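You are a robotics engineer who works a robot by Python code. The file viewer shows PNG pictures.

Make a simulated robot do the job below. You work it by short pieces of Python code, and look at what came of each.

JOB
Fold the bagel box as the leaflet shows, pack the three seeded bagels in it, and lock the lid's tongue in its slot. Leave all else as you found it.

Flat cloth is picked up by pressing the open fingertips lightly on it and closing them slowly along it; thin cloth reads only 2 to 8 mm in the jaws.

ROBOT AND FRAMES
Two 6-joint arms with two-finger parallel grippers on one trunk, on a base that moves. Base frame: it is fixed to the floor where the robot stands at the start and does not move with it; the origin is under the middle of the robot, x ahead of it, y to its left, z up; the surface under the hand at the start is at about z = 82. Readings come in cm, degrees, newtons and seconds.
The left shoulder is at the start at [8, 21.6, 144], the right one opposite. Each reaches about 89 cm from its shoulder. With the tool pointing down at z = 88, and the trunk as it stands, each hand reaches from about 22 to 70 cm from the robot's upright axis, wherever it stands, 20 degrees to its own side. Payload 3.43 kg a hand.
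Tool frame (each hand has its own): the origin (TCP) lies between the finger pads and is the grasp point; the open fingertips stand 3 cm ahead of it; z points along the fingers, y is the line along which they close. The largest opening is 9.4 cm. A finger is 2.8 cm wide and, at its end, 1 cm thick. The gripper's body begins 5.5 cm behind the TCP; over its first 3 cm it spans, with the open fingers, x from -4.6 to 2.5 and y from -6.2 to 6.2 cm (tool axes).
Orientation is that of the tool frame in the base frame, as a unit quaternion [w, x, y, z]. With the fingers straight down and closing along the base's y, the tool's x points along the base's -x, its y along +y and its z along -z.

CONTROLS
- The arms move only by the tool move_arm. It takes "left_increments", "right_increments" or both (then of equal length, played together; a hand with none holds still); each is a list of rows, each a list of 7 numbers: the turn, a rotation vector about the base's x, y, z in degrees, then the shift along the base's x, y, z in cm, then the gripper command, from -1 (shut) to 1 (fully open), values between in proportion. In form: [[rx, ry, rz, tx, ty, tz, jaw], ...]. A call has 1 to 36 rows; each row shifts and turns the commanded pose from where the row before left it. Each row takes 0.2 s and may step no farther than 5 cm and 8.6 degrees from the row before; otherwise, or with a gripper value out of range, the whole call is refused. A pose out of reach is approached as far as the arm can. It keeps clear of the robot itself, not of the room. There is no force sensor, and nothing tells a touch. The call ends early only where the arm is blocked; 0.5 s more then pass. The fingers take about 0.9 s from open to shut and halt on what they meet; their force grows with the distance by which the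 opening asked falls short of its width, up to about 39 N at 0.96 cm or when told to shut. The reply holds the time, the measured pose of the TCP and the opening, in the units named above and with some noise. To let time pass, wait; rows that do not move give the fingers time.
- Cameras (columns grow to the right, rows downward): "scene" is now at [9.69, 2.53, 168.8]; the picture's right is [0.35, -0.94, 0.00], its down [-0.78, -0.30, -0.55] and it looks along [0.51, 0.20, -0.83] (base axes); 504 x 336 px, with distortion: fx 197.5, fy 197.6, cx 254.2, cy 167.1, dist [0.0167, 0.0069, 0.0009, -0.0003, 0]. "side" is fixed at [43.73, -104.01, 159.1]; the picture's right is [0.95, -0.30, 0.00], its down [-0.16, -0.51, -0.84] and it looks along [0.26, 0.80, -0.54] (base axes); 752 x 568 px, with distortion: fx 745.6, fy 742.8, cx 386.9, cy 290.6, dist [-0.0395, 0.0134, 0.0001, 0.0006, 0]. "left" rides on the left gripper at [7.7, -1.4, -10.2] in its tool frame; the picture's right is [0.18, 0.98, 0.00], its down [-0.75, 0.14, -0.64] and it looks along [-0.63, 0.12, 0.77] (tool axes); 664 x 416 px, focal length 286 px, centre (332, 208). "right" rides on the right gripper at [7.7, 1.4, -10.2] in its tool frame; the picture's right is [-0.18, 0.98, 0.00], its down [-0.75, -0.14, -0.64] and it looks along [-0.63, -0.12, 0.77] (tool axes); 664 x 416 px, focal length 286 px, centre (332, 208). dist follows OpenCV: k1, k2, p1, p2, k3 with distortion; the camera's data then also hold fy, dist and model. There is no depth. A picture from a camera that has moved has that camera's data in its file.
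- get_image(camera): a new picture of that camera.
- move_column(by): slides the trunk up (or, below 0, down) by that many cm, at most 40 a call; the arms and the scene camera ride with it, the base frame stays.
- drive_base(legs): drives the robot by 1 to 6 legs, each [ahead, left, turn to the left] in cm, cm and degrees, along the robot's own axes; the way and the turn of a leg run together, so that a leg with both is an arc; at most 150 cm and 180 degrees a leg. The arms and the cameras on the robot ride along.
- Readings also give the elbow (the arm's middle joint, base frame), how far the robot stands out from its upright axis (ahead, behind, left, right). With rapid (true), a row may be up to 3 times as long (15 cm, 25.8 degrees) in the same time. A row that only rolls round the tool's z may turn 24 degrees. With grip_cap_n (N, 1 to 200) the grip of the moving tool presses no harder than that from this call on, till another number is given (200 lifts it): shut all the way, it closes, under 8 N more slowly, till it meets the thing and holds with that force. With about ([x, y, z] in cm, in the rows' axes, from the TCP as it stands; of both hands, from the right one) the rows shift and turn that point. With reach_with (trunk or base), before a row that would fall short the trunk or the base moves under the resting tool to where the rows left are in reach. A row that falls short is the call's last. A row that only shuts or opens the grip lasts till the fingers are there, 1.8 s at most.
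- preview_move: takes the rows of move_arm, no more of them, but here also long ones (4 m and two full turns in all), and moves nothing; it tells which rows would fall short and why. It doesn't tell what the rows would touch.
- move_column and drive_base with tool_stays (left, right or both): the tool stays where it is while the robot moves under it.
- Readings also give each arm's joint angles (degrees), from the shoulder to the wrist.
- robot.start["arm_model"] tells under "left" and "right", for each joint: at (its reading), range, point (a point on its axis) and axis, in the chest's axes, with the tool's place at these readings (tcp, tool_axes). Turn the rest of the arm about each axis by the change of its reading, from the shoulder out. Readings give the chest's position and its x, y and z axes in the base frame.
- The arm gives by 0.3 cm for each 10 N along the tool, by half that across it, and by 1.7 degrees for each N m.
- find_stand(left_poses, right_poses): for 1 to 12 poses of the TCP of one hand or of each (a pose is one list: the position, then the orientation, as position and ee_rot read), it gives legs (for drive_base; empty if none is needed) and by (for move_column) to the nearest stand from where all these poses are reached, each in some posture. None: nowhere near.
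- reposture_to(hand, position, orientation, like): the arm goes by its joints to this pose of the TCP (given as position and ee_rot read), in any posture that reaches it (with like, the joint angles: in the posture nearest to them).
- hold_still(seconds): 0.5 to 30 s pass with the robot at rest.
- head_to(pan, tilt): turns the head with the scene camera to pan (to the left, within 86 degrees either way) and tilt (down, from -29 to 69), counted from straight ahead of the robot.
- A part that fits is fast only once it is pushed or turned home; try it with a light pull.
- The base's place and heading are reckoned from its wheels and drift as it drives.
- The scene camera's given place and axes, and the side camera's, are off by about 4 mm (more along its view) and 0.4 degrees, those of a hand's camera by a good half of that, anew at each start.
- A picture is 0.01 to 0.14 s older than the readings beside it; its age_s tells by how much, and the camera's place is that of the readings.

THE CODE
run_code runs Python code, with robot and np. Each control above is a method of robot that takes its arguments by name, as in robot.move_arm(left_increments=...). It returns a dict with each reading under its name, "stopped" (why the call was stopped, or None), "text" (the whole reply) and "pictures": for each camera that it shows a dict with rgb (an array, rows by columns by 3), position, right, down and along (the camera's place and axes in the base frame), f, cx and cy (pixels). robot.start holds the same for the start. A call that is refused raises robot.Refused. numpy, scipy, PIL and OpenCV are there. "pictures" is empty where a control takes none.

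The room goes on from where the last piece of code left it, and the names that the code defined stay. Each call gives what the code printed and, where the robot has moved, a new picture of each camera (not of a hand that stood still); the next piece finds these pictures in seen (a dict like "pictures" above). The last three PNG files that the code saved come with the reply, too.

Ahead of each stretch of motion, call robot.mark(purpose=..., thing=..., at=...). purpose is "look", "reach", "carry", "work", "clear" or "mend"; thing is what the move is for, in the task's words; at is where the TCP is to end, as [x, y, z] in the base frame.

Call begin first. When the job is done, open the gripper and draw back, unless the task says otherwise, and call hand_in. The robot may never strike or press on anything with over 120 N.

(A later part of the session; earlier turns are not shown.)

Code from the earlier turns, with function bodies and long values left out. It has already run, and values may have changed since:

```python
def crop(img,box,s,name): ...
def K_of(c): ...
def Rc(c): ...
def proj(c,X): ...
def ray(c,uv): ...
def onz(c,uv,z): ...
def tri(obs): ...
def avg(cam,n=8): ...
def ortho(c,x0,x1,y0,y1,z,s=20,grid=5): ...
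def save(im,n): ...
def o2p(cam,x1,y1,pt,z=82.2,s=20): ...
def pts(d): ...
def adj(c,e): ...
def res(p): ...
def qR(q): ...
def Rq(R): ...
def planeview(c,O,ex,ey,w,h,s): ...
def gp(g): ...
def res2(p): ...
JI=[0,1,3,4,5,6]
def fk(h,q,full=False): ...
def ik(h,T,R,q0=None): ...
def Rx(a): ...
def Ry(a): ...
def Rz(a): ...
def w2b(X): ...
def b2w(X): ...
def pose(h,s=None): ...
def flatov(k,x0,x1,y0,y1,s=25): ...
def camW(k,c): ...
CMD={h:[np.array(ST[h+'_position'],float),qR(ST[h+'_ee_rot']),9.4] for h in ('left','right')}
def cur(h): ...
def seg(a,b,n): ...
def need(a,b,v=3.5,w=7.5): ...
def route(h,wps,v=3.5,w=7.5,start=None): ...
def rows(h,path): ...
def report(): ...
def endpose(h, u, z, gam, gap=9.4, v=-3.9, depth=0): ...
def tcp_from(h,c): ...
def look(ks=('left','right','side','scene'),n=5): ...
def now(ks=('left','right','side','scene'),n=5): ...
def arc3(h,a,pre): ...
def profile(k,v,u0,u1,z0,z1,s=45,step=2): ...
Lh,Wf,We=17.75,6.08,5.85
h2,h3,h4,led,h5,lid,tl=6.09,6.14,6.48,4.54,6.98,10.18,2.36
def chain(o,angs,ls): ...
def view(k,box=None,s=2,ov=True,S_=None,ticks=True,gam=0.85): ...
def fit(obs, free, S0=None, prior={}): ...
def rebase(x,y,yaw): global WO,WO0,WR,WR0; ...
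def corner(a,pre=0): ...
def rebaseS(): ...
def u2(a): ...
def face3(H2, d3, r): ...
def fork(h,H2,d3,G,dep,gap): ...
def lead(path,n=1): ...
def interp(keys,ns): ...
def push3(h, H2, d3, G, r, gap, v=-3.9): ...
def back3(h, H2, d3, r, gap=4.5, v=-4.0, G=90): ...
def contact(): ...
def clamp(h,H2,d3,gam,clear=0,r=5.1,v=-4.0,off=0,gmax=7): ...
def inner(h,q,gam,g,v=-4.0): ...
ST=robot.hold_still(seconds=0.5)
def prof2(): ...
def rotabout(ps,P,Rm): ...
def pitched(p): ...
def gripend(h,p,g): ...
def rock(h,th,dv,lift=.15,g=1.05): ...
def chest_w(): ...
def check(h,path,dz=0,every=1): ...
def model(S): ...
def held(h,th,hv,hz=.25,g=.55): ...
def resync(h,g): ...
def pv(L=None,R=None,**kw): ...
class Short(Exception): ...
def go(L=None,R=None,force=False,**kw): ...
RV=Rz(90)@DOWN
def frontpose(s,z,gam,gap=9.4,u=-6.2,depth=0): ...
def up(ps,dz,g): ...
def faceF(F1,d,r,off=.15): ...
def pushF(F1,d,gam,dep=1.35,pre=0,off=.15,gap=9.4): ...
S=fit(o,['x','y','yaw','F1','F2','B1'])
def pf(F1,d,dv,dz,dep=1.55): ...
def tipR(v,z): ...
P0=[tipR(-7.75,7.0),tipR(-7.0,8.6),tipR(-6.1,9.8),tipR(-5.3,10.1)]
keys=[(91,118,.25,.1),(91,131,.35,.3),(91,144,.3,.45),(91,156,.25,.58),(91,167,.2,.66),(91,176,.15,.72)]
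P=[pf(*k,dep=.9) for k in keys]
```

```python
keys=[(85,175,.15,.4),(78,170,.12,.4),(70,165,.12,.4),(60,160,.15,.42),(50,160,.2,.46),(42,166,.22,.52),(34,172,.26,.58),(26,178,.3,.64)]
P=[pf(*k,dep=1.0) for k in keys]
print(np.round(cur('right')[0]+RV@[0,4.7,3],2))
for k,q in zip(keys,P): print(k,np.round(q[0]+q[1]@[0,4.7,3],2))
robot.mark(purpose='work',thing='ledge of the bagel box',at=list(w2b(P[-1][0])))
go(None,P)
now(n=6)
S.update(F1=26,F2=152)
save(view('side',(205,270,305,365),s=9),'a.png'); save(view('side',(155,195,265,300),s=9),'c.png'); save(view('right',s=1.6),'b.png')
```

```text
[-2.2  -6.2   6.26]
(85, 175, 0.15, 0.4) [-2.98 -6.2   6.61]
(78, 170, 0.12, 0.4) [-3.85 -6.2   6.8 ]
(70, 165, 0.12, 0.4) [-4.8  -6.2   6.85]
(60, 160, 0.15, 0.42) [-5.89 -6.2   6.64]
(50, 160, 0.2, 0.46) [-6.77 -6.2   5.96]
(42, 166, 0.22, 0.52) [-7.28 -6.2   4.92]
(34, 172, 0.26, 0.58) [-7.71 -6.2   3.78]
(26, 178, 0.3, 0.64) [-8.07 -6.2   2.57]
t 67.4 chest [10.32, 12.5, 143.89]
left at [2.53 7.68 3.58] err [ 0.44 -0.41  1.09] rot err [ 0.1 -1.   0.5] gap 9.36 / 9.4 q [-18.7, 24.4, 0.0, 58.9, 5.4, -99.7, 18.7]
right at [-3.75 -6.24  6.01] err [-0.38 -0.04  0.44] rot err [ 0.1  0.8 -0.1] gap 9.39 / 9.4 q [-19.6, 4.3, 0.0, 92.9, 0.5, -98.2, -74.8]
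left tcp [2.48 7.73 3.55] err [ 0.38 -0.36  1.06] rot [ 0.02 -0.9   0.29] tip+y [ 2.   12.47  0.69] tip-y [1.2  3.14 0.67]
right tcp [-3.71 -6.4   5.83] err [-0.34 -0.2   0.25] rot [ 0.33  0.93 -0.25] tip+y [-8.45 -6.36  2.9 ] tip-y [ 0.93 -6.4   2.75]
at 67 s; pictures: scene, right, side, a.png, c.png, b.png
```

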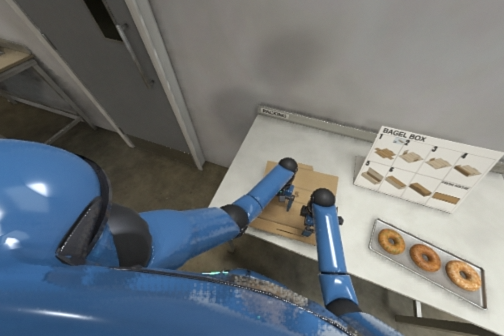

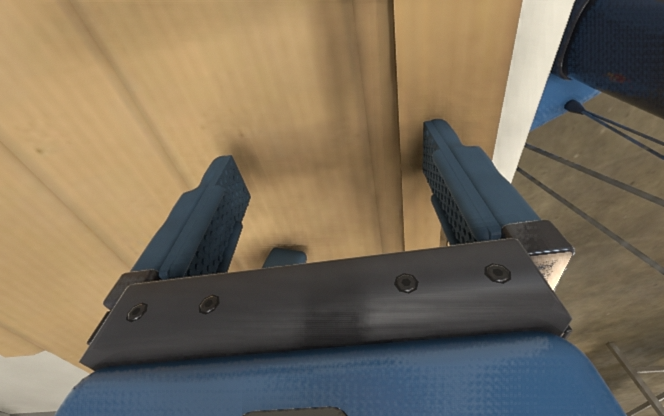

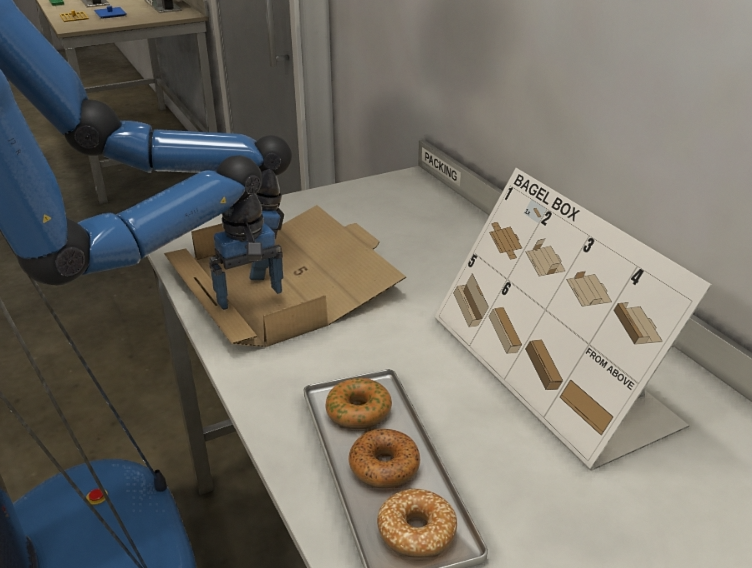

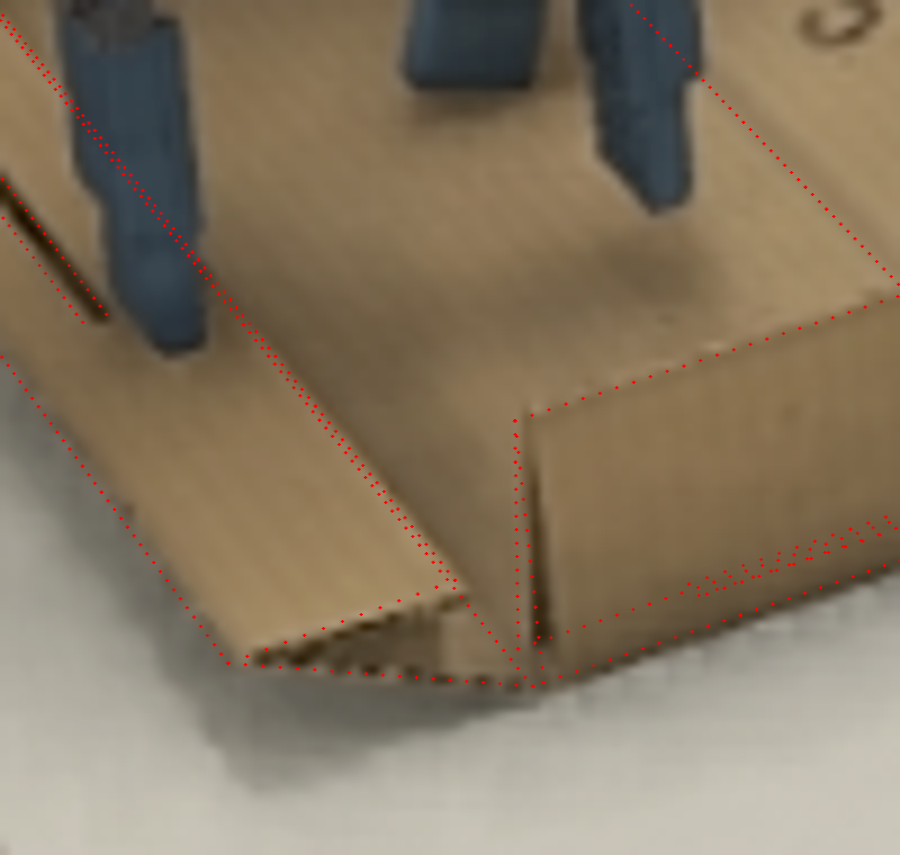

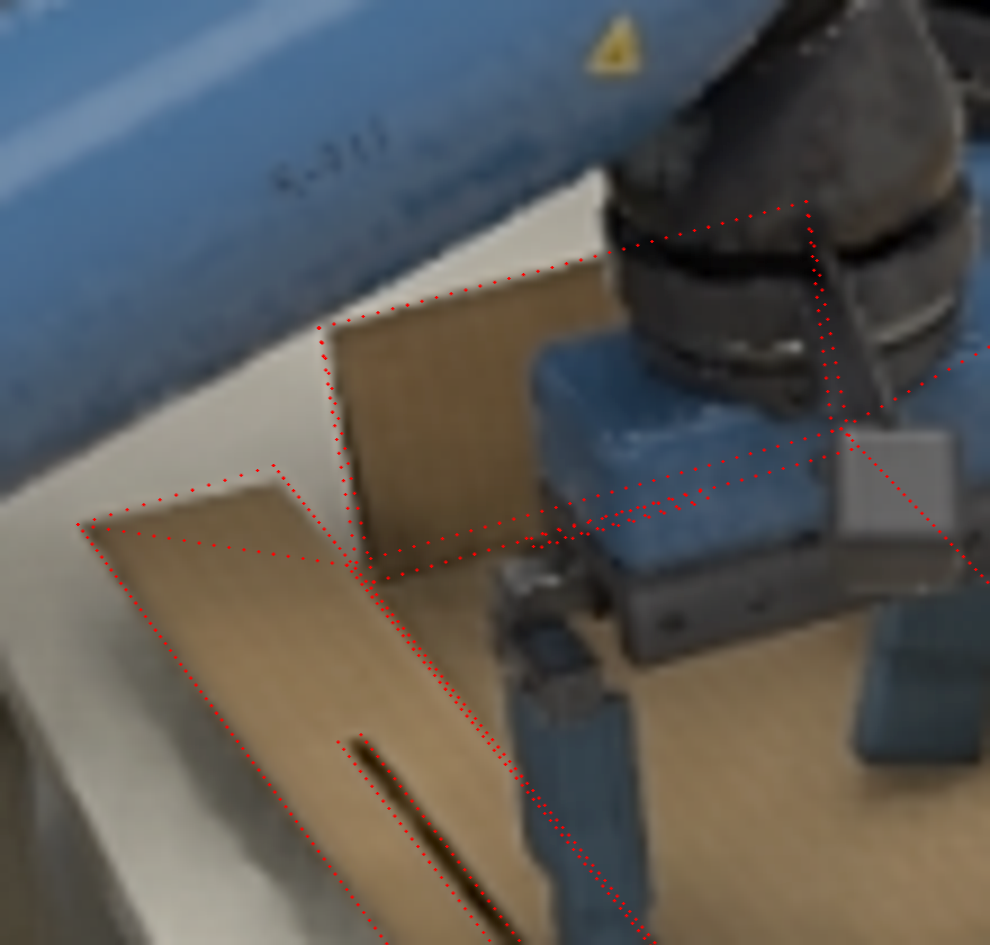

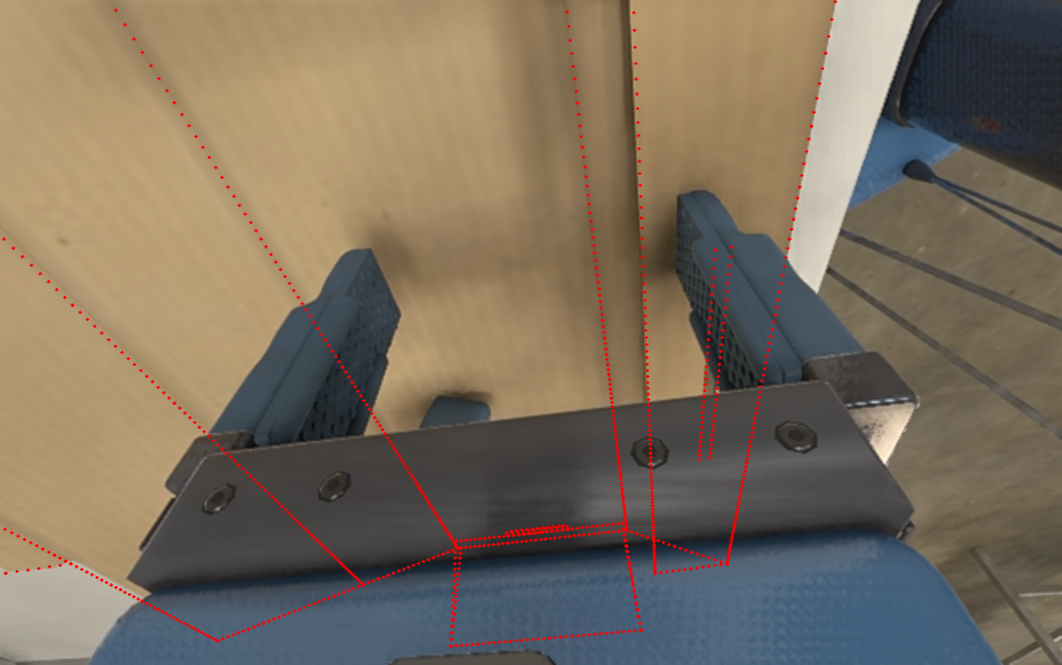

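```python
from scipy.optimize import minimize
print(Wf,h5,lid,tl)
def chainB(th):
    a=np.cumsum(th); p=[np.array([Wf,.1])]
    for L,x in zip((h5,lid,tl),a): p.append(p[-1]+L*u2(x))
    return p,a
def Epl(th,rest,k):
    # elastic-plastic crease, degrees -> N cm
    E=0
    for t,r,kk in zip(th,rest,k):
        hi=r/.6+21; lo=r/.6-21 if r<=0 else min(r/.6-21,-0+r-21)
        e=lambda x:(x-r)
        if t>hi: E+=kk*(.5*e(hi)**2+e(hi)*(t-hi)+.2*(t-hi)**2)
        elif t<lo: E+=kk*(.5*e(lo)**2+e(lo)*(t-lo)+.2*(t-lo)**2)
        else: E+=kk*.5*e(t)**2
    return E*(np.pi/180)**2
def simB(path,gam,dep,th0,rest0,k=(50,50,16),K=35,verbose=True,sub=6):
    th=np.array(th0,float); rest=np.array(rest0,float); out=[]
    def pos(th):
        p,a=chainB(th); return p[3]-dep*u2(max(a[2],90-gam)),p,a
    last=pos(th)[0]
    for Pk in path:
        for t in np.arange(1,sub+1)/sub:
            Pt=last+(np.array(Pk)-last)*t
            def f(x):
                q,p,a=pos(x); return Epl(x,rest,k)+.5*K*((q-Pt)**2).sum()+500*sum(min(0,p[i][1]-.1)**2 for i in (1,2))
            th=minimize(f,th,method='Nelder-Mead',options=dict(xatol=1e-3,fatol=1e-7,maxiter=3000,initial_simplex=th+np.vstack([np.zeros(3),np.eye(3)*.3]))).x
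            rest=np.maximum(rest,.6*(th-21))
        last=np.array(Pk); q,p,a=pos(th); F=K*(Pt-q)
        n=u2(max(a[2],90-gam)+90); tt=u2(max(a[2],90-gam))
        out.append((th.copy(),F,F@tt/max(F@n,1e-6)))
        if verbose: print(np.round(Pk,2),'B',th.round(0),'phi',round(a[2]),'F',F.round(1),'T/N %.2f'%out[-1][2])
    return out,rest
def tipB(th,gam,dep):
    p,a=chainB(th); return p[3]-dep*u2(max(a[2],90-gam))
gam,dep=15,1.0
keys=[(15.6,0,0),(19,4,4),(20,9,14),(17,11,35),(12,11,60),(8,9,85),(4,6,110),(1,2,135),(0,0,160)]
path=[tipB(k,gam,dep) for k in keys[1:]]
print(tipB(keys[0],gam,dep))
for k3 in (12,16,25,50):
    print('k3',k3); o,r=simB(path,gam,dep,keys[0],(15.6,0,0),k=(50,50,k3)); print(r.round())
```

```text
6.08 6.98 10.18 2.36
[24.62211426  4.38338907]
k3 12
[23.89  6.46] B [20.  3.  2.] phi 25 F [-0.4  0. ] T/N -0.18
[23.01  8.07] B [22.  6.  9.] phi 38 F [-2.7 -1. ] T/N -0.74
[22.56  8.06] B [20.  7. 33.] phi 60 F [-3.7 -1.7] T/N -0.85
[22.44  6.88] B [15.  7. 55.] phi 76 F [-6.1 -2.6] T/N -0.74
[22.44  5.38] B [11.  4. 80.] phi 95 F [-6.7 -2.4] T/N -0.26
[22.39  3.53] B [  7.   1. 103.] phi 111 F [-8.  -2.1] T/N 0.10
[22.21  1.66] B [  4.  -5. 122.] phi 122 F [-10.1  -1.6] T/N 0.42
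[21.96  0.57] B [  1.  -2. 147.] phi 146 F [-5.  -9.9] T/N -0.12
[16.  0. 76.]
k3 16
[23.89  6.46] B [20.  3.  2.] phi 25 F [-0.5  0. ] T/N -0.21
[23.01  8.07] B [22.  7.  6.] phi 35 F [-3.1 -1.3] T/N -0.76
[22.56  8.06] B [19.  9. 29.] phi 57 F [-5.  -2.5] T/N -0.89
[22.44  6.88] B [14.  8. 53.] phi 75 F [-6.4 -2.9] T/N -0.81
[22.44  5.38] B [ 9.  7. 75.] phi 92 F [-8.7 -3.1] T/N -0.33
[22.39  3.53] B [ 5.  4. 98.] phi 107 F [-10.3  -2.7] T/N 0.04
[22.21  1.66] B [  3.  -2. 118.] phi 118 F [-12.9  -1.9] T/N 0.36
[21.96  0.57] B [  0.  -0. 142.] phi 142 F [ -7.1 -12.5] T/N -0.14
[16.  0. 73.]
k3 25
[23.89  6.46] B [20.  3.  1.] phi 24 F [-0.5  0. ] T/N -0.24
[23.01  8.07] B [23.  7.  4.] phi 33 F [-3.4 -1.4] T/N -0.77
[22.56  8.06] B [17. 15. 17.] phi 48 F [-7.9 -4.2] T/N -0.93
[22.44  6.88] B [12. 13. 48.] phi 72 F [-7.3 -3.6] T/N -0.88
[22.44  5.38] B [ 1. 22. 52.] phi 75 F [-12.2  -4.7] T/N -0.73
[22.39  3.53] B [-0. 13. 86.] phi 98 F [-14.6  -4.2] T/N -0.14
[22.21  1.66] B [ -0.   2. 109.] phi 111 F [-18.2  -3. ] T/N 0.22
[21.96  0.57] B [ -0.  -0. 133.] phi 133 F [-12.2 -17.9] T/N -0.22
[16.  0. 67.]
k3 50
[23.89  6.46] B [20.  3.  1.] phi 24 F [-0.5  0. ] T/N -0.25
[23.01  8.07] B [23.  7.  2.] phi 31 F [-3.6 -1.5] T/N -0.77
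[22.56  8.06] B [16. 18.  6.] phi 39 F [-9.3 -4.9] T/N -0.93
[22.44  6.88] B [ 2. 34.  8.] phi 44 F [-9.9 -5.3] T/N -0.94
[22.44  5.38] B [-0. 25. 44.] phi 69 F [-15.2  -8.4] T/N -0.96
[22.39  3.53] B [-0. 14. 68.] phi 81 F [-27.3  -9.6] T/N -0.54
[22.21  1.66] B [-0.  2. 93.] phi 95 F [-31.5  -6. ] T/N -0.10
[21.96  0.57] B [ -0.  -0. 110.] phi 110 F [-28.6 -27.7] T/N -0.45
[16.  9. 53.]
at 67 s; pictures: none, as the robot has not moved
```

```python
def tipFar(v,z,u=-2.6,gam=0,gap=9.4):
    R=Ry(gam)@RV; return (np.array([v,u,z])-R@np.array([0,-gap/2,3]),R,gap)
Prel=[pf(*k,dep=1.0) for k in [(31,162,.2,.35),(35,143,.1,.15),(37,122,0,0)]]+[tipR(-10.5,8.6),tipR(-9.6,10.6)]
Pgo=route('right',[tipFar(10,12,-6.2),tipFar(21,10.8,-4.5),tipFar(25.4,8.2,-2.8),tipFar(25.9,4.5)],start=Prel[-1],v=4.0)
check('right',Prel+Pgo,every=3)
robot.mark(purpose='clear',thing='ledge of the bagel box',at=list(w2b(Prel[-1][0])))
print(pv(None,Prel+Pgo))
go(None,Prel)
robot.mark(purpose='reach',thing="lid's tongue",at=list(w2b(Pgo[-1][0])))
go(None,Pgo)
now(n=6)
S.update(F1=38,F2=80)
save(view('side',(165,170,425,365),s=4),'a.png'); save(view('side',(330,190,410,270),s=11),'c.png'); save(view('right',s=1.6),'b.png')
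```

```text
0 [-3.4 -6.2  7.3] [ -20.    4.   95.    0. -100.  -75.] 0.0 cam z 17.6
3 [-5.8 -6.2 11.6] [ -21.    2.  106.    0. -108.  -74.] 0.0 cam z 21.9
6 [ 1.9 -6.2 14.5] [ -18.   14.   96.    0. -110.  -77.] 0.0 cam z 24.8
9 [12.6 -5.1 14.2] [-17.  32.  67.   0. -99. -78.] 0.0 cam z 24.5
12 [20.7 -2.8 11.2] [-17.  58.  12.   0. -69. -78.] 0.9 cam z 21.5
13 [21.2 -2.6  7.5] [-17.  55.  12.   0. -63. -78.] 2.54 cam z 17.8
right hand would fall short: row 13, 14 (row 13: the arm is stretched; short by 0.9 cm and 0.0 degrees; the last pose is in reach with the trunk moved by -10.0 cm; with reach_with the robot looks for a place from which the rows are in reach)
t 69.6 chest [10.31, 12.58, 143.86]
left at [2.54 7.68 3.58] err [ 0.45 -0.41  1.09] rot err [ 0.1 -0.7  0.5] gap 9.36 / 9.4 q [-18.7, 24.3, 0.0, 59.0, 5.5, -99.9, 18.7]
right at [-4.92 -6.14 13.67] err [-0.02  0.06  0.07] rot err [ 0.3  0.1 -0.1] gap 9.37 / 9.4 q [-20.4, 3.5, 0.0, 108.0, 0.2, -111.5, -74.1]
NOT RUN: right hand would fall short: row 8, 9 (row 8: the arm is stretched; short by 1.1 cm and 0.0 degrees; the last pose is in reach with the trunk moved by -10.0 cm; with reach_with the robot looks for a place from which the rows are in reach)
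Traceback (most recent call last):
  File "code69", line 10, in <module>
    go(None,Pgo)
    ~~^^^^^^^^^^
  File "code50", line 6, in go
    if 'every row is in reach' not in t and not force: print('NOT RUN:',t); raise Short()
                                                                            ^^^^^^^^^^^^^
Short
at 70 s; pictures: scene, right, side
```

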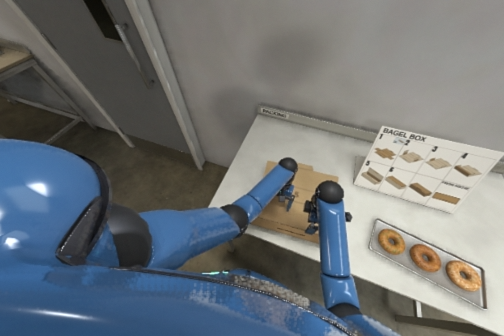

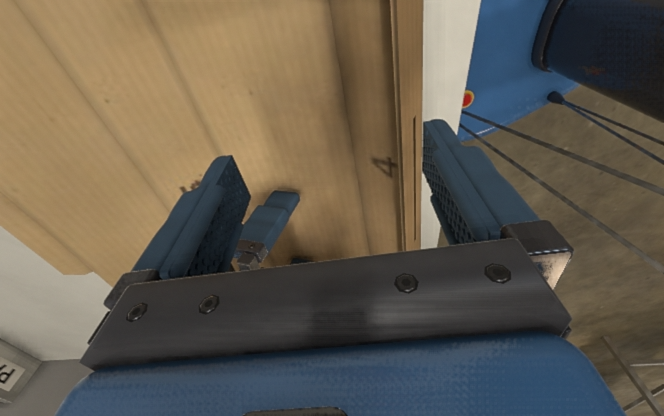

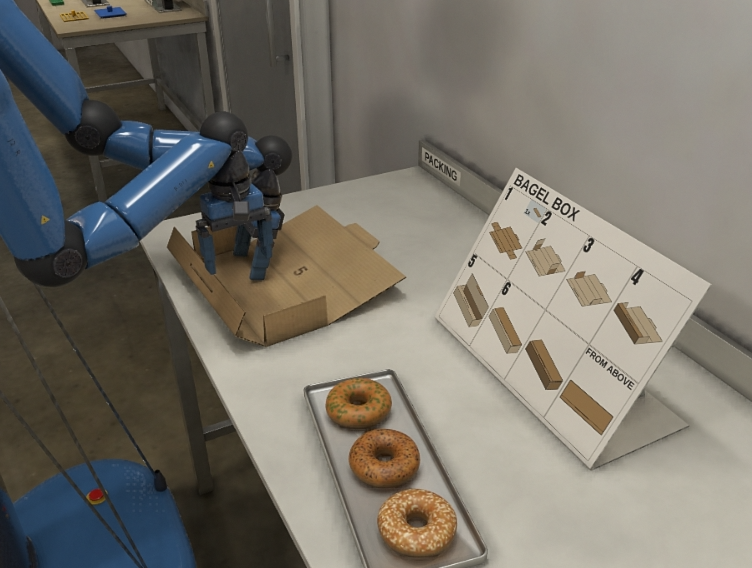

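```python
now(n=6)
im=view('side',(150,200,330,365),s=5,ov=False); save(im,'a.png')
for dz in (-6,-8,-10,-12):
    print('dz',dz); check('left',[cur('left')],dz=dz); check('right',[cur('right'),tipFar(10,12,-6.2),tipFar(21,10.8,-4.5),tipFar(25.8,4.5),tipFar(22.3,3),tipFar(21.6,.1)],dz=dz)
print(ST['text'])
```

```text
left tcp [2.47 7.8  3.44] err [ 0.37 -0.29  0.96] rot [ 0.04 -0.68  0.32] tip+y [ 1.98 12.54  0.59] tip-y [1.18 3.22 0.57]
right tcp [-5.03 -6.26 13.46] err [-0.13 -0.06 -0.14] rot [ 0.27  0.05 -0.14] tip+y [-9.71 -6.23 10.46] tip-y [-0.34 -6.26 10.45]
dz -6
0 [2.1 8.1 2.5] [ -18.   23.   70.    6. -110.   19.] 0.0 cam z 14.6
0 [-4.9 -6.2 13.6] [ -20.    4.  117.    0. -115.  -74.] 2.2 cam z 23.9
1 [ 5.3 -6.2 15. ] [ -17.   21.   96.    0. -115.  -78.] 1.14 cam z 25.3
2 [16.3 -4.5 13.8] [ -16.   40.   63.    0. -103.  -78.] 0.0 cam z 24.1
3 [21.1 -2.6  7.5] [-17.  60.  12.   0. -72. -78.] 0.45 cam z 17.8
4 [17.6 -2.6  6. ] [-18.  63.   2.   0. -67. -77.] 1.14 cam z 16.3
5 [16.9 -2.6  3.1] [-18.  60.   2.   0. -64. -77.] 0.61 cam z 13.4
dz -8
0 [2.1 8.1 2.5] [ -18.   23.   74.    6. -114.   19.] 0.0 cam z 14.6
0 [-4.9 -6.2 13.6] [ -20.    3.  120.    0. -115.  -74.] 3.3 cam z 23.9
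1 [ 5.3 -6.2 15. ] [ -17.   21.   99.    0. -115.  -78.] 2.29 cam z 25.3
2 [16.3 -4.5 13.8] [ -16.   41.   65.    0. -106.  -78.] 0.0 cam z 24.1
3 [21.1 -2.6  7.5] [-17.  58.  21.   0. -79. -78.] 0.0 cam z 17.8
4 [17.6 -2.6  6. ] [-18.  44.  45.   0. -89. -77.] 0.0 cam z 16.3
5 [16.9 -2.6  3.1] [-18.  44.  41.   0. -84. -77.] 0.0 cam z 13.4
dz -10
0 [2.1 8.1 2.5] [ -18.   22.   77.    6. -115.   20.] 0.95 cam z 14.6
0 [-4.9 -6.2 13.6] [ -20.    3.  122.    0. -115.  -74.] 4.38 cam z 23.9
1 [ 5.3 -6.2 15. ] [ -17.   21.  102.    0. -115.  -78.] 3.41 cam z 25.3
2 [16.3 -4.5 13.8] [ -16.   41.   68.    0. -109.  -78.] 0.0 cam z 24.1
3 [21.1 -2.6  7.5] [-17.  55.  31.   0. -86. -78.] 0.0 cam z 17.8
4 [17.6 -2.6  6. ] [-18.  44.  49.   0. -93. -77.] 0.0 cam z 16.3
5 [16.9 -2.6  3.1] [-18.  43.  46.   0. -89. -77.] 0.0 cam z 13.4
dz -12
0 [2.1 8.1 2.5] [ -18.   22.   80.    6. -115.   20.] 2.34 cam z 14.6
0 [-4.9 -6.2 13.6] [ -20.    3.  125.    0. -115.  -74.] 5.46 cam z 23.9
1 [ 5.3 -6.2 15. ] [ -17.   21.  104.    0. -115.  -78.] 4.51 cam z 25.3
2 [16.3 -4.5 13.8] [ -16.   42.   70.    0. -112.  -78.] 0.0 cam z 24.1
3 [21.1 -2.6  7.5] [-17.  53.  37.   0. -91. -78.] 0.0 cam z 17.8
4 [17.6 -2.6  6. ] [-18.  44.  53.   0. -97. -77.] 0.0 cam z 16.3
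5 [16.9 -2.6  3.1] [-18.  42.  51.   0. -93. -77.] 0.0 cam z 13.4
time: 69.6
left_position: [57.78, 25.86, 85.53]
left_ee_rot: [-0.15, -0.077, 0.986, -0.01]
left_finger_gap: 9.36
left_joint angles: [-18.7, 24.3, 0.0, 59.0, 5.5, -99.9, 18.7]
left_elbow: [33.33, 32.14, 112.37]
right_position: [53.78, 10.67, 95.62]
right_ee_rot: [-0.001, 0.785, -0.619, -0.002]
right_finger_gap: 9.37
right_joint angles: [-20.4, 3.5, 0.0, 108.0, 0.2, -111.5, -74.1]
right_elbow: [27.13, -4.62, 107.79]
right joints allow a turn about the tool's z of: [240.0, -90.0]
trunk travel left (down, up): [-77.1, 6.9]
robot x, y, heading: [10.45, 12.73, 8.9]
stands out: [60.4, 39.3, 37.4, 37.9]
chest position: [10.31, 12.58, 143.86]
chest axes: [[0.9877, 0.1563, 0.0016], [-0.1563, 0.9877, 0.0], [-0.0016, -0.0003, 1.0]]
head pan, tilt: [20.8, 56.6]
at 70 s; pictures: a.png
```

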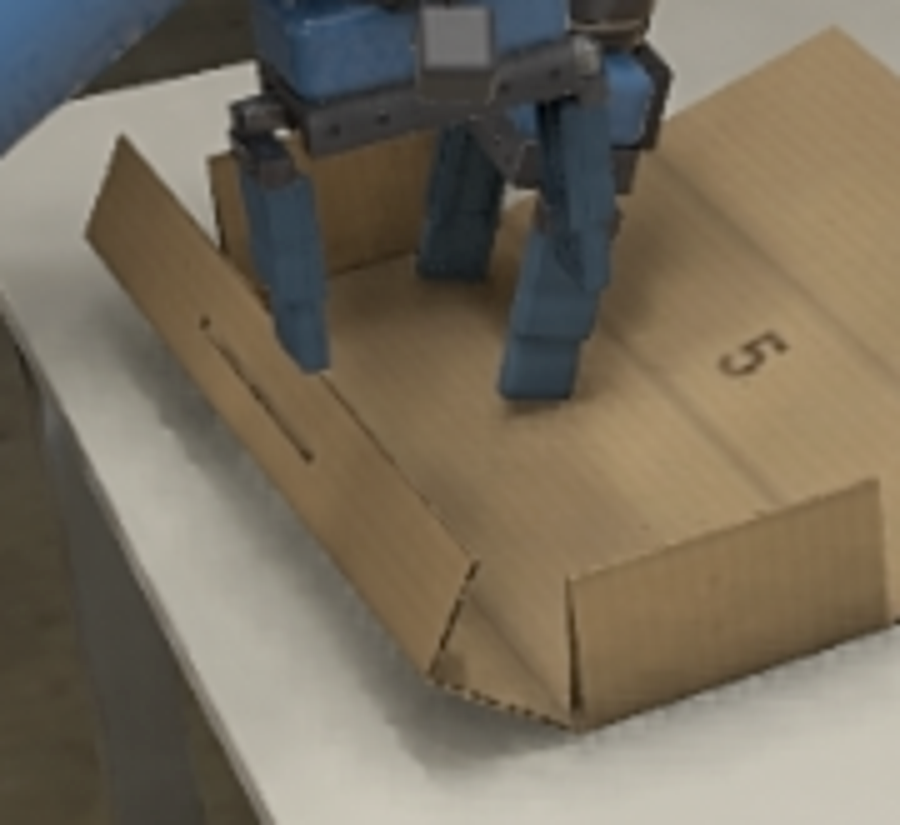

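```python
S1=fit([('side','F1R',(428,678)),('side','F2R',(477,563)),('side','F1L',(87,237)),('side','F2L',(122,134)),('side','F0R',(575,728)),('side','RMF',(570,578)),('side','RMB',(877,480)),('side','B2L',(834,25))],['x','y','yaw','F1','F2','B1'])
S.update(F1=S1['F1'],F2=S1['F2'])
def checkB(h,path,dz=0,dx=0,q0=None):
    o,Rch=chest_w(); q=np.array(ST[h+'_joint angles'])[JI] if q0 is None else np.array(q0,float)
    o=o+[0,0,dz]+dx*Rch[:,0]
    for i,(x,R,g) in enumerate(path):
        q,e=ik(h,Rch.T@(x-o),Rch.T@R,q); print('  ',h,np.round(x,1),q.round(),round(e,2))
for dz,dx in ((0,5),(0,6.5),(-4,4),(-8,0)):
    print(dz,dx); checkB('left',[cur('left')],dz,dx); checkB('right',[tipFar(10,12,-6.2),tipFar(21,10.8,-4.5),tipFar(25.8,4.5),tipFar(22.3,3),tipFar(21.6,.1)],dz,dx)
```

```text
{'x': 0.22, 'y': 0.05, 'yaw': 0.27, 'F1': 38.26, 'F2': 80.86, 'B1': 15.13} res [-0.2  0.4 -0.1 -0.3 -0.5 -0.4  0.2 -0.1  0.7 -0.1 -0.3  0.4  0.1 -0.2
  0.1 -0. ]
0 5
   left [2.1 8.1 2.5] [ -20.   15.   70.    6. -103.   20.] 0.0
   right [ 5.3 -6.2 15. ] [ -19.   12.   99.    0. -112.  -76.] 0.0
   right [16.3 -4.5 13.8] [ -18.   30.   70.    0. -100.  -77.] 0.0
   right [21.1 -2.6  7.5] [-19.  45.  31.   0. -76. -76.] 0.0
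   right [17.6 -2.6  6. ] [-19.  35.  47.   0. -82. -75.] 0.0
   right [16.9 -2.6  3.1] [-20.  36.  40.   0. -76. -75.] 0.0
0 6.5
   left [2.1 8.1 2.5] [ -21.   13.   74.    6. -104.   21.] 0.0
   right [ 5.3 -6.2 15. ] [ -20.   10.  102.    0. -112.  -75.] 0.0
   right [16.3 -4.5 13.8] [ -18.   27.   74.    0. -102.  -76.] 0.0
   right [21.1 -2.6  7.5] [-19.  40.  41.   0. -81. -76.] 0.0
   right [17.6 -2.6  6. ] [-20.  32.  53.   0. -85. -75.] 0.0
   right [16.9 -2.6  3.1] [-20.  32.  47.   0. -79. -74.] 0.0
-4 4
   left [2.1 8.1 2.5] [ -20.   16.   76.    6. -110.   21.] 0.0
   right [ 5.3 -6.2 15. ] [ -19.   14.  103.    0. -115.  -76.] 0.94
   right [16.3 -4.5 13.8] [ -17.   32.   73.    0. -106.  -77.] 0.0
   right [21.1 -2.6  7.5] [-18.  44.  40.   0. -85. -76.] 0.0
   right [17.6 -2.6  6. ] [-19.  36.  53.   0. -89. -76.] 0.0
   right [16.9 -2.6  3.1] [-19.  35.  49.   0. -84. -75.] 0.0
-8 0
   left [2.1 8.1 2.5] [ -18.   23.   74.    6. -114.   19.] 0.0
   right [ 5.3 -6.2 15. ] [ -17.   21.   99.    0. -115.  -78.] 2.29
   right [16.3 -4.5 13.8] [ -16.   41.   65.    0. -106.  -78.] 0.0
   right [21.1 -2.6  7.5] [-17.  58.  21.   0. -79. -78.] 0.0
   right [17.6 -2.6  6. ] [-18.  44.  45.   0. -89. -77.] 0.0
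   right [16.9 -2.6  3.1] [-18.  44.  41.   0. -84. -77.] 0.0
at 70 s; pictures: none, as the robot has not moved
```

```python
Pgo=route('right',[tipFar(10,13,-6.2),tipFar(21,13,-4.5,-2),tipFar(25.8,12.2,-2.6,-4)],v=4.0)
check('right',Pgo,every=2); print(pv(None,Pgo))
checkB('left',[cur('left')],-7.5); checkB('right',[tipFar(25.8,4.5,-2.6,-4),tipFar(23,8,-2.6,-2),tipFar(22.3,3),tipFar(21.4,.0,-2.6,3)],-7.5)
```

```text
0 [-1.5 -6.2 14.4] [ -19.    9.  102.    0. -111.  -76.] 0.0 cam z 24.7
2 [ 5.3 -6.2 16. ] [ -17.   20.   90.    0. -110.  -78.] 0.0 cam z 26.3
4 [12.6 -5.1 15.9] [ -17.   31.   72.   -0. -102.  -78.] 0.0 cam z 26.1
6 [18.6 -3.5 15.3] [-17.  43.  50.  -1. -90. -78.] 0.0 cam z 25.5
7 [20.9 -2.6 14.9] [-17.  50.  35.  -1. -82. -77.] 0.0 cam z 25.0
every row is in reach
   left [2.1 8.1 2.5] [ -18.   23.   73.    6. -113.   19.] 0.0
   right [20.9 -2.6  7.2] [-17.  50.  35.  -1. -81. -77.] 0.0
   right [18.2 -2.6 10.8] [-18.  43.  54.  -0. -96. -77.] 0.0
   right [17.6 -2.6  6. ] [-18.  44.  44.   0. -88. -77.] 0.0
   right [16.9 -2.6  3.2] [-18.  48.  32.   1. -83. -77.] 0.0
at 70 s; pictures: scene, side
```

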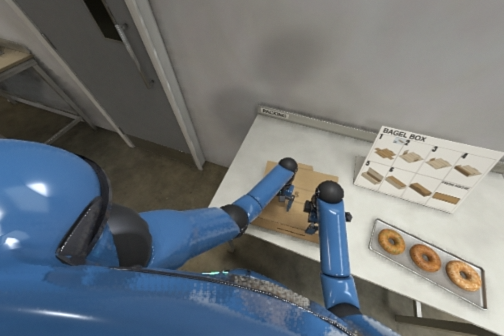

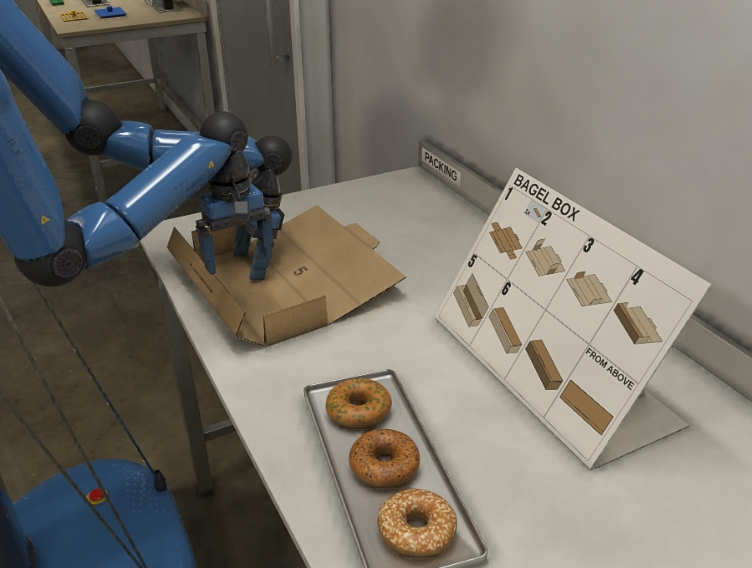

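```python
robot.mark(purpose='reach',thing="lid's tongue",at=list(w2b(tipFar(25.8,4.5,-2.6,-4)[0])))
go(None,Pgo)
now(n=6)
save(view('side',(250,160,425,330),s=5),'a.png'); save(view('right',s=1.6),'b.png')
```

```text
t 71.6 chest [10.35, 12.62, 143.86]
left at [2.54 7.68 3.58] err [ 0.45 -0.41  1.09] rot err [ 0.1 -0.6  0.5] gap 9.36 / 9.4 q [-18.7, 24.3, 0.0, 59.0, 5.5, -100.0, 18.8]
right at [20.8  -2.43 14.95] err [-0.11  0.17  0.09] rot err [-0.   0.3  0. ] gap 9.37 / 9.4 q [-17.6, 49.2, 0.0, 37.2, -0.7, -82.8, -76.9]
left tcp [2.47 7.79 3.44] err [ 0.37 -0.29  0.95] rot [ 0.04 -0.61  0.32] tip+y [ 1.97 12.54  0.58] tip-y [1.18 3.21 0.57]
right tcp [20.79 -2.29 14.81] err [-0.11  0.31 -0.05] rot [ 0.23  0.34 -0.07] tip+y [16.31 -2.27 11.52] tip-y [25.66 -2.28 12.12]
at 72 s; pictures: scene, right, side, a.png, b.png
```

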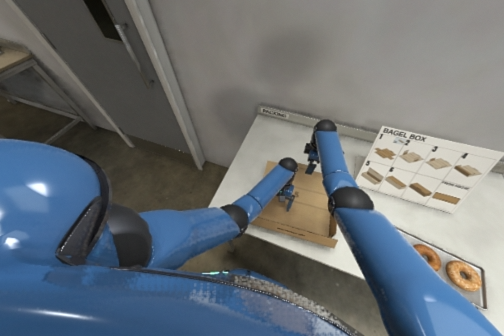

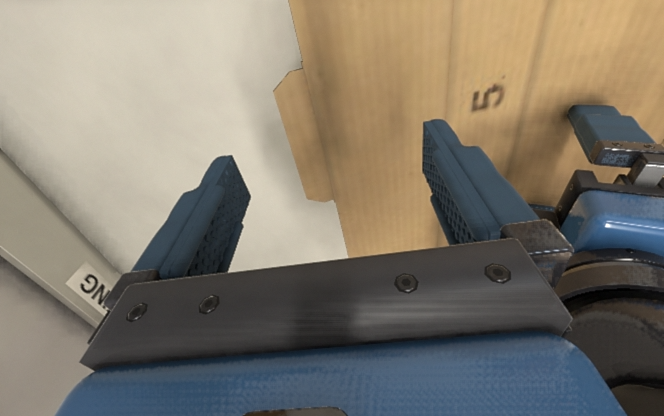

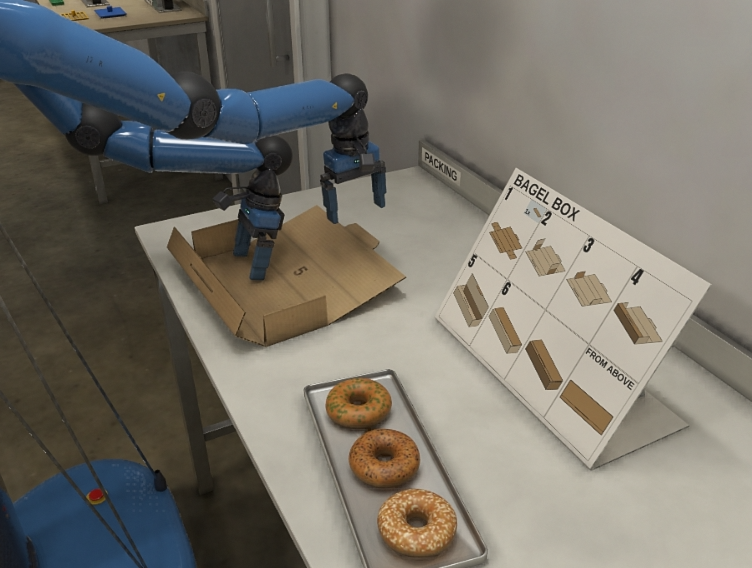

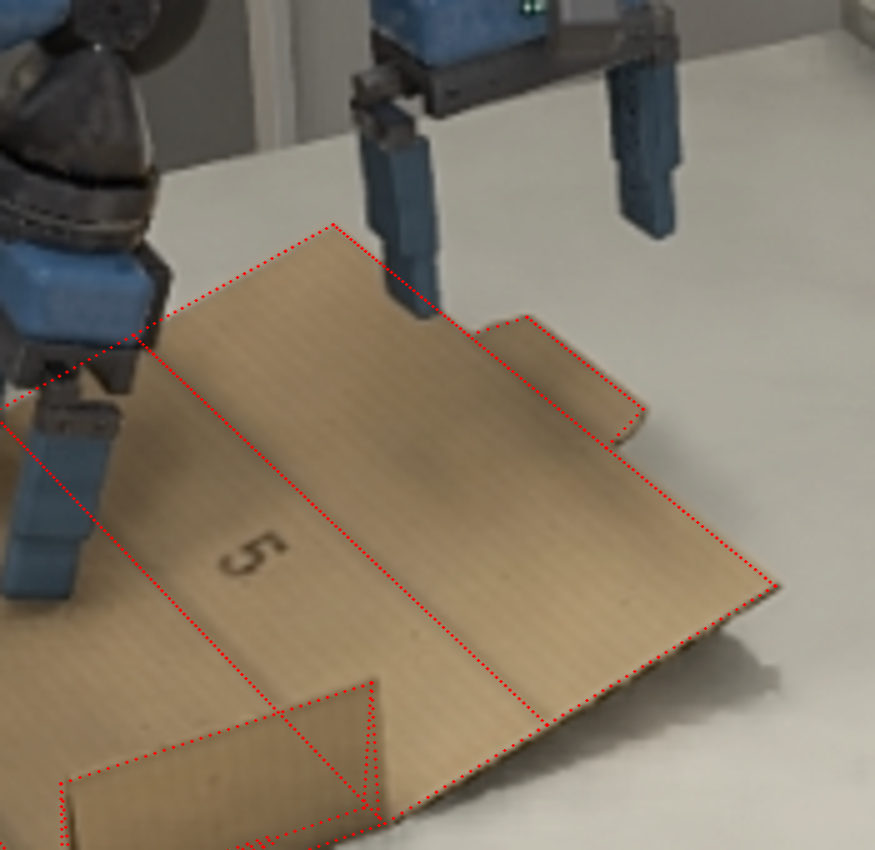

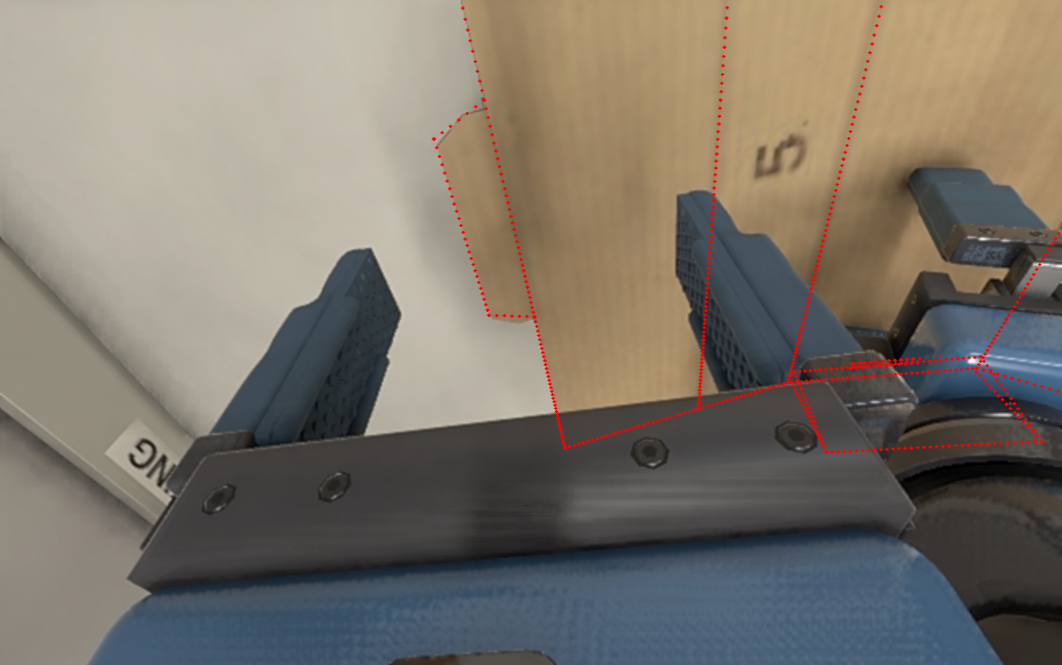

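```python
z0=ST['chest position'][2]
ST=robot.move_column(by=-7.5,tool_stays='left')
print(ST['text'])
now(n=6)
save(view('side',(250,160,425,330),s=5),'a.png'); save(view('right',s=1.6),'b.png'); save(view('left',s=1.6),'c.png')
```

```text
time: 73.3
left_position: [57.77, 25.86, 85.53]
left_ee_rot: [-0.149, -0.077, 0.986, -0.012]
left_finger_gap: 9.36
left_joint angles: [-18.7, 22.6, 0.0, 74.7, 5.9, -113.7, 20.2]
left_elbow: [32.13, 32.36, 104.63]
right_position: [77.96, 20.38, 89.41]
right_ee_rot: [-0.027, 0.785, -0.618, 0.02]
right_finger_gap: 9.37
right_joint angles: [-17.6, 49.5, 0.0, 36.0, -0.8, -81.7, -76.9]
right_elbow: [48.87, 6.06, 115.89]
trunk travel left (down, up): [-69.6, 14.4]
robot x, y, heading: [10.45, 12.73, 8.9]
stands out: [74.0, 39.3, 37.4, 37.9]
chest position: [10.63, 12.67, 136.76]
chest axes: [[0.9877, 0.1563, 0.0012], [-0.1563, 0.9877, 0.0001], [-0.0011, -0.0003, 1.0]]
head pan, tilt: [20.8, 56.6]
left tcp [2.53 7.84 3.42] err [ 0.43 -0.25  0.93] rot [ 0.13 -0.73  0.37] tip+y [ 2.04 12.59  0.57] tip-y [1.25 3.26 0.54]
right tcp [20.75 -2.51  7.26] err [-0.15  0.09 -7.6 ] rot [ 0.27  0.24 -0.07] tip+y [16.28 -2.49  3.96] tip-y [25.63 -2.51  4.57]
at 73 s; pictures: scene, right, side, a.png, b.png, c.png
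```

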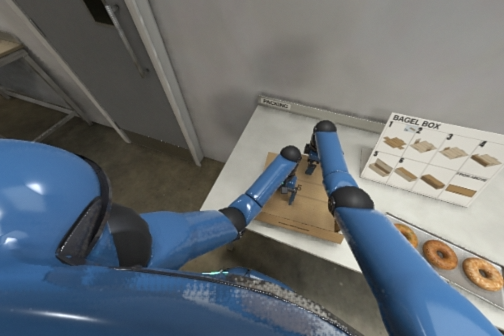

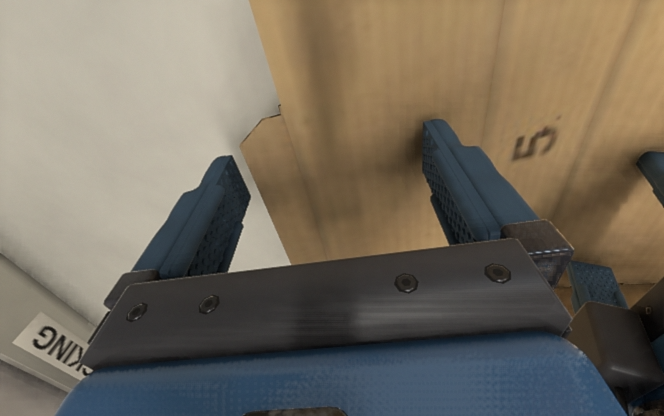

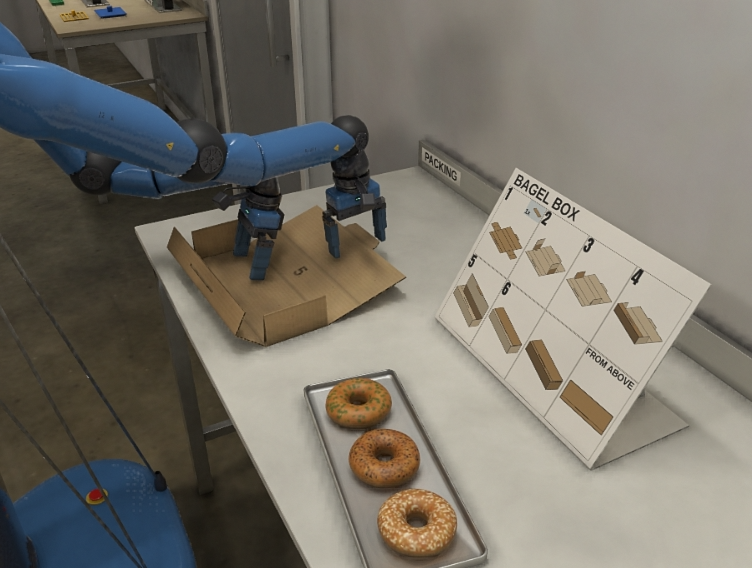

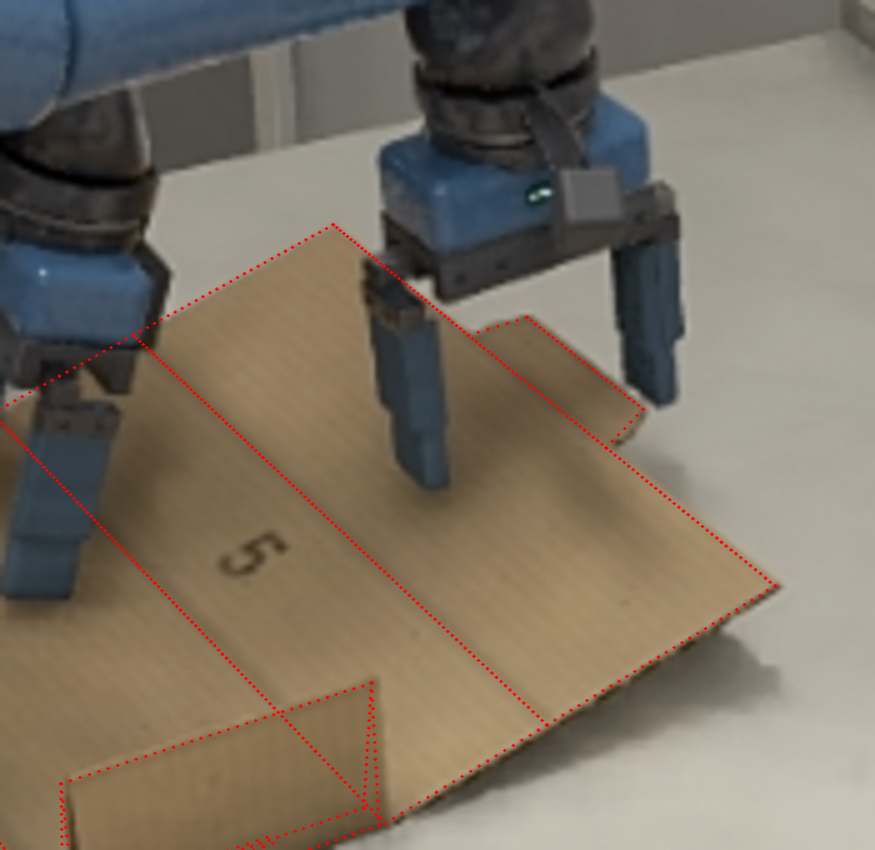

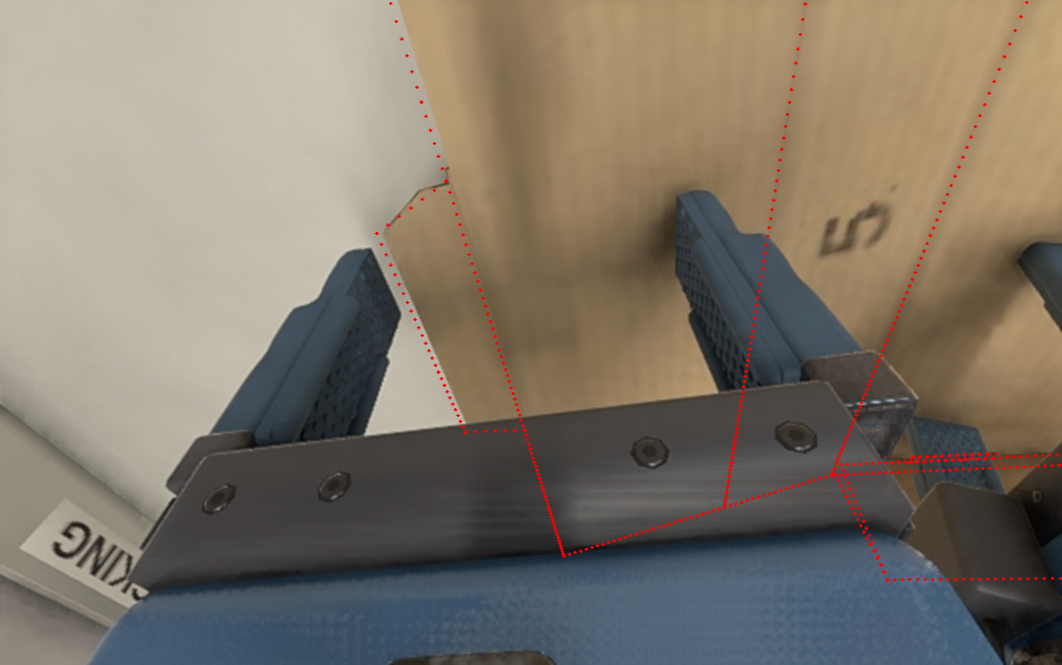

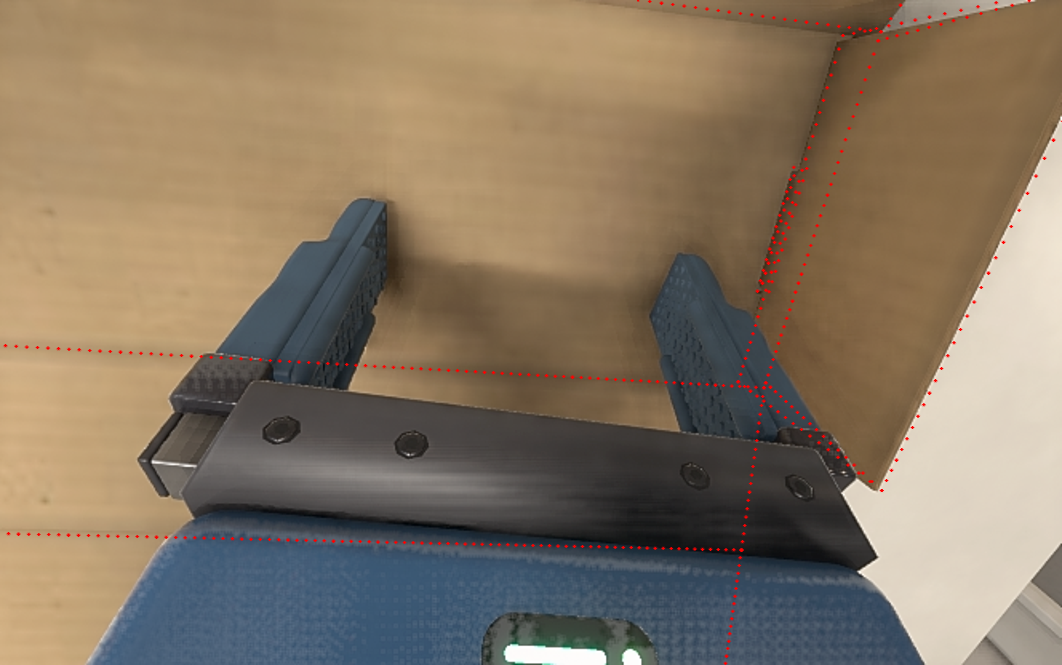

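```python
CMD['right'][0]=CMD['right'][0]+[0,0,-7.5]
S2=fit([('right','T1R',(384,232)),('right','T1L-T1R',(462,423)),('right','B2L-B2R',(400,2)),('right','B2L-B2R',(447,166)),('side','T1R',(647,411)),('side','T1L',(528,316)),('side','B2R',(780,587)),('side','B2L',(334,224)),('side','RMB',(376,679))],['x','y','yaw','B1','B3'],prior={'B3':(0,5)})
Q,_=model(S2); print(Q['T1R'],Q['T1L'])
keys=[(15.3,0,0),(18,3,3),(19,7,13),(17,9,35),(12,9,60),(8,7,85),(4,5,110),(1,2,135),(0,0,155),(0,0,168)]
for k3 in (16,25):
  path=np.array([tipB(k,0,1.0) for k in keys[1:]]); tgt=path.copy()
  ff=np.array([(-.05,0),(-.1,-.03),(-.18,-.08),(-.22,-.1),(-.3,-.1),(-.36,-.1),(-.36,-.15),(-.25,-.4),(-.12,-.55)])
  print('k3',k3); o,r=simB(path+ff,0,1.0,keys[0],(15.3,0,0),k=(50,50,k3),K=30); print(r.round())
```

```text
{'x': -0.14, 'y': 0.08, 'yaw': -0.17, 'B1': 15.34, 'B3': 1.1} res [-1.6 -0.  -1.3  1.1 -0.2 -1.5 -0.1 -0.8  0.4 -1.9  0.3 -0.6  0.4 -2.2
  0.9  0.2]
[24.73627999 -4.61920507  5.40860156] [24.76309293  4.64075611  5.40860156]
k3 16
[24.33  5.87] B [19.  2.  2.] phi 23 F [-1.5 -0.4] T/N -0.27
[23.56  7.29] B [20.  6.  8.] phi 34 F [-4.2 -1.7] T/N -0.41
[22.87  7.59] B [17.  8. 36.] phi 62 F [-4.9 -2.4] T/N -0.49
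[22.56  6.43] B [13.  7. 64.] phi 83 F [-4.8 -2.2] T/N -0.47
[22.29  4.95] B [ 8.  7. 84.] phi 100 F [-9.1 -3.1] T/N -0.16
[22.08  3.27] B [  3.   6. 108.] phi 118 F [-11.4  -2.9] T/N 0.24
[21.85  1.51] B [  1.   1. 128.] phi 130 F [-15.2  -2.2] T/N 0.62
[21.76  0.27] B [ -0.  -0. 153.] phi 153 F [ -8.1 -12.9] T/N 0.09
[21.79 -0.17] B [ -0.  -0. 168.] phi 168 F [ -3.6 -16. ] T/N 0.01
[15.  0. 88.]
k3 25
[24.33  5.87] B [19.  2.  1.] phi 22 F [-1.5 -0.4] T/N -0.27
[23.56  7.29] B [20.  7.  4.] phi 31 F [-4.7 -2. ] T/N -0.42
[22.87  7.59] B [14. 16. 21.] phi 51 F [-8.5 -4.3] T/N -0.51
[22.56  6.43] B [10. 12. 57.] phi 79 F [-7.3 -3.5] T/N -0.48
[22.29  4.95] B [ 2. 17. 71.] phi 90 F [-11.2  -4.2] T/N -0.38
[22.08  3.27] B [-0. 12. 97.] phi 108 F [-15.9  -4.5] T/N 0.05
[21.85  1.51] B [ -0.   2. 119.] phi 121 F [-20.6  -3.1] T/N 0.41
[21.76  0.27] B [ -0.  -0. 143.] phi 143 F [-12. -19.] T/N -0.09
[21.79 -0.17] B [ -0.  -0. 157.] phi 156 F [ -6.1 -23.7] T/N -0.16
[15.  0. 81.]
at 73 s; pictures: none, as the robot has not moved
```

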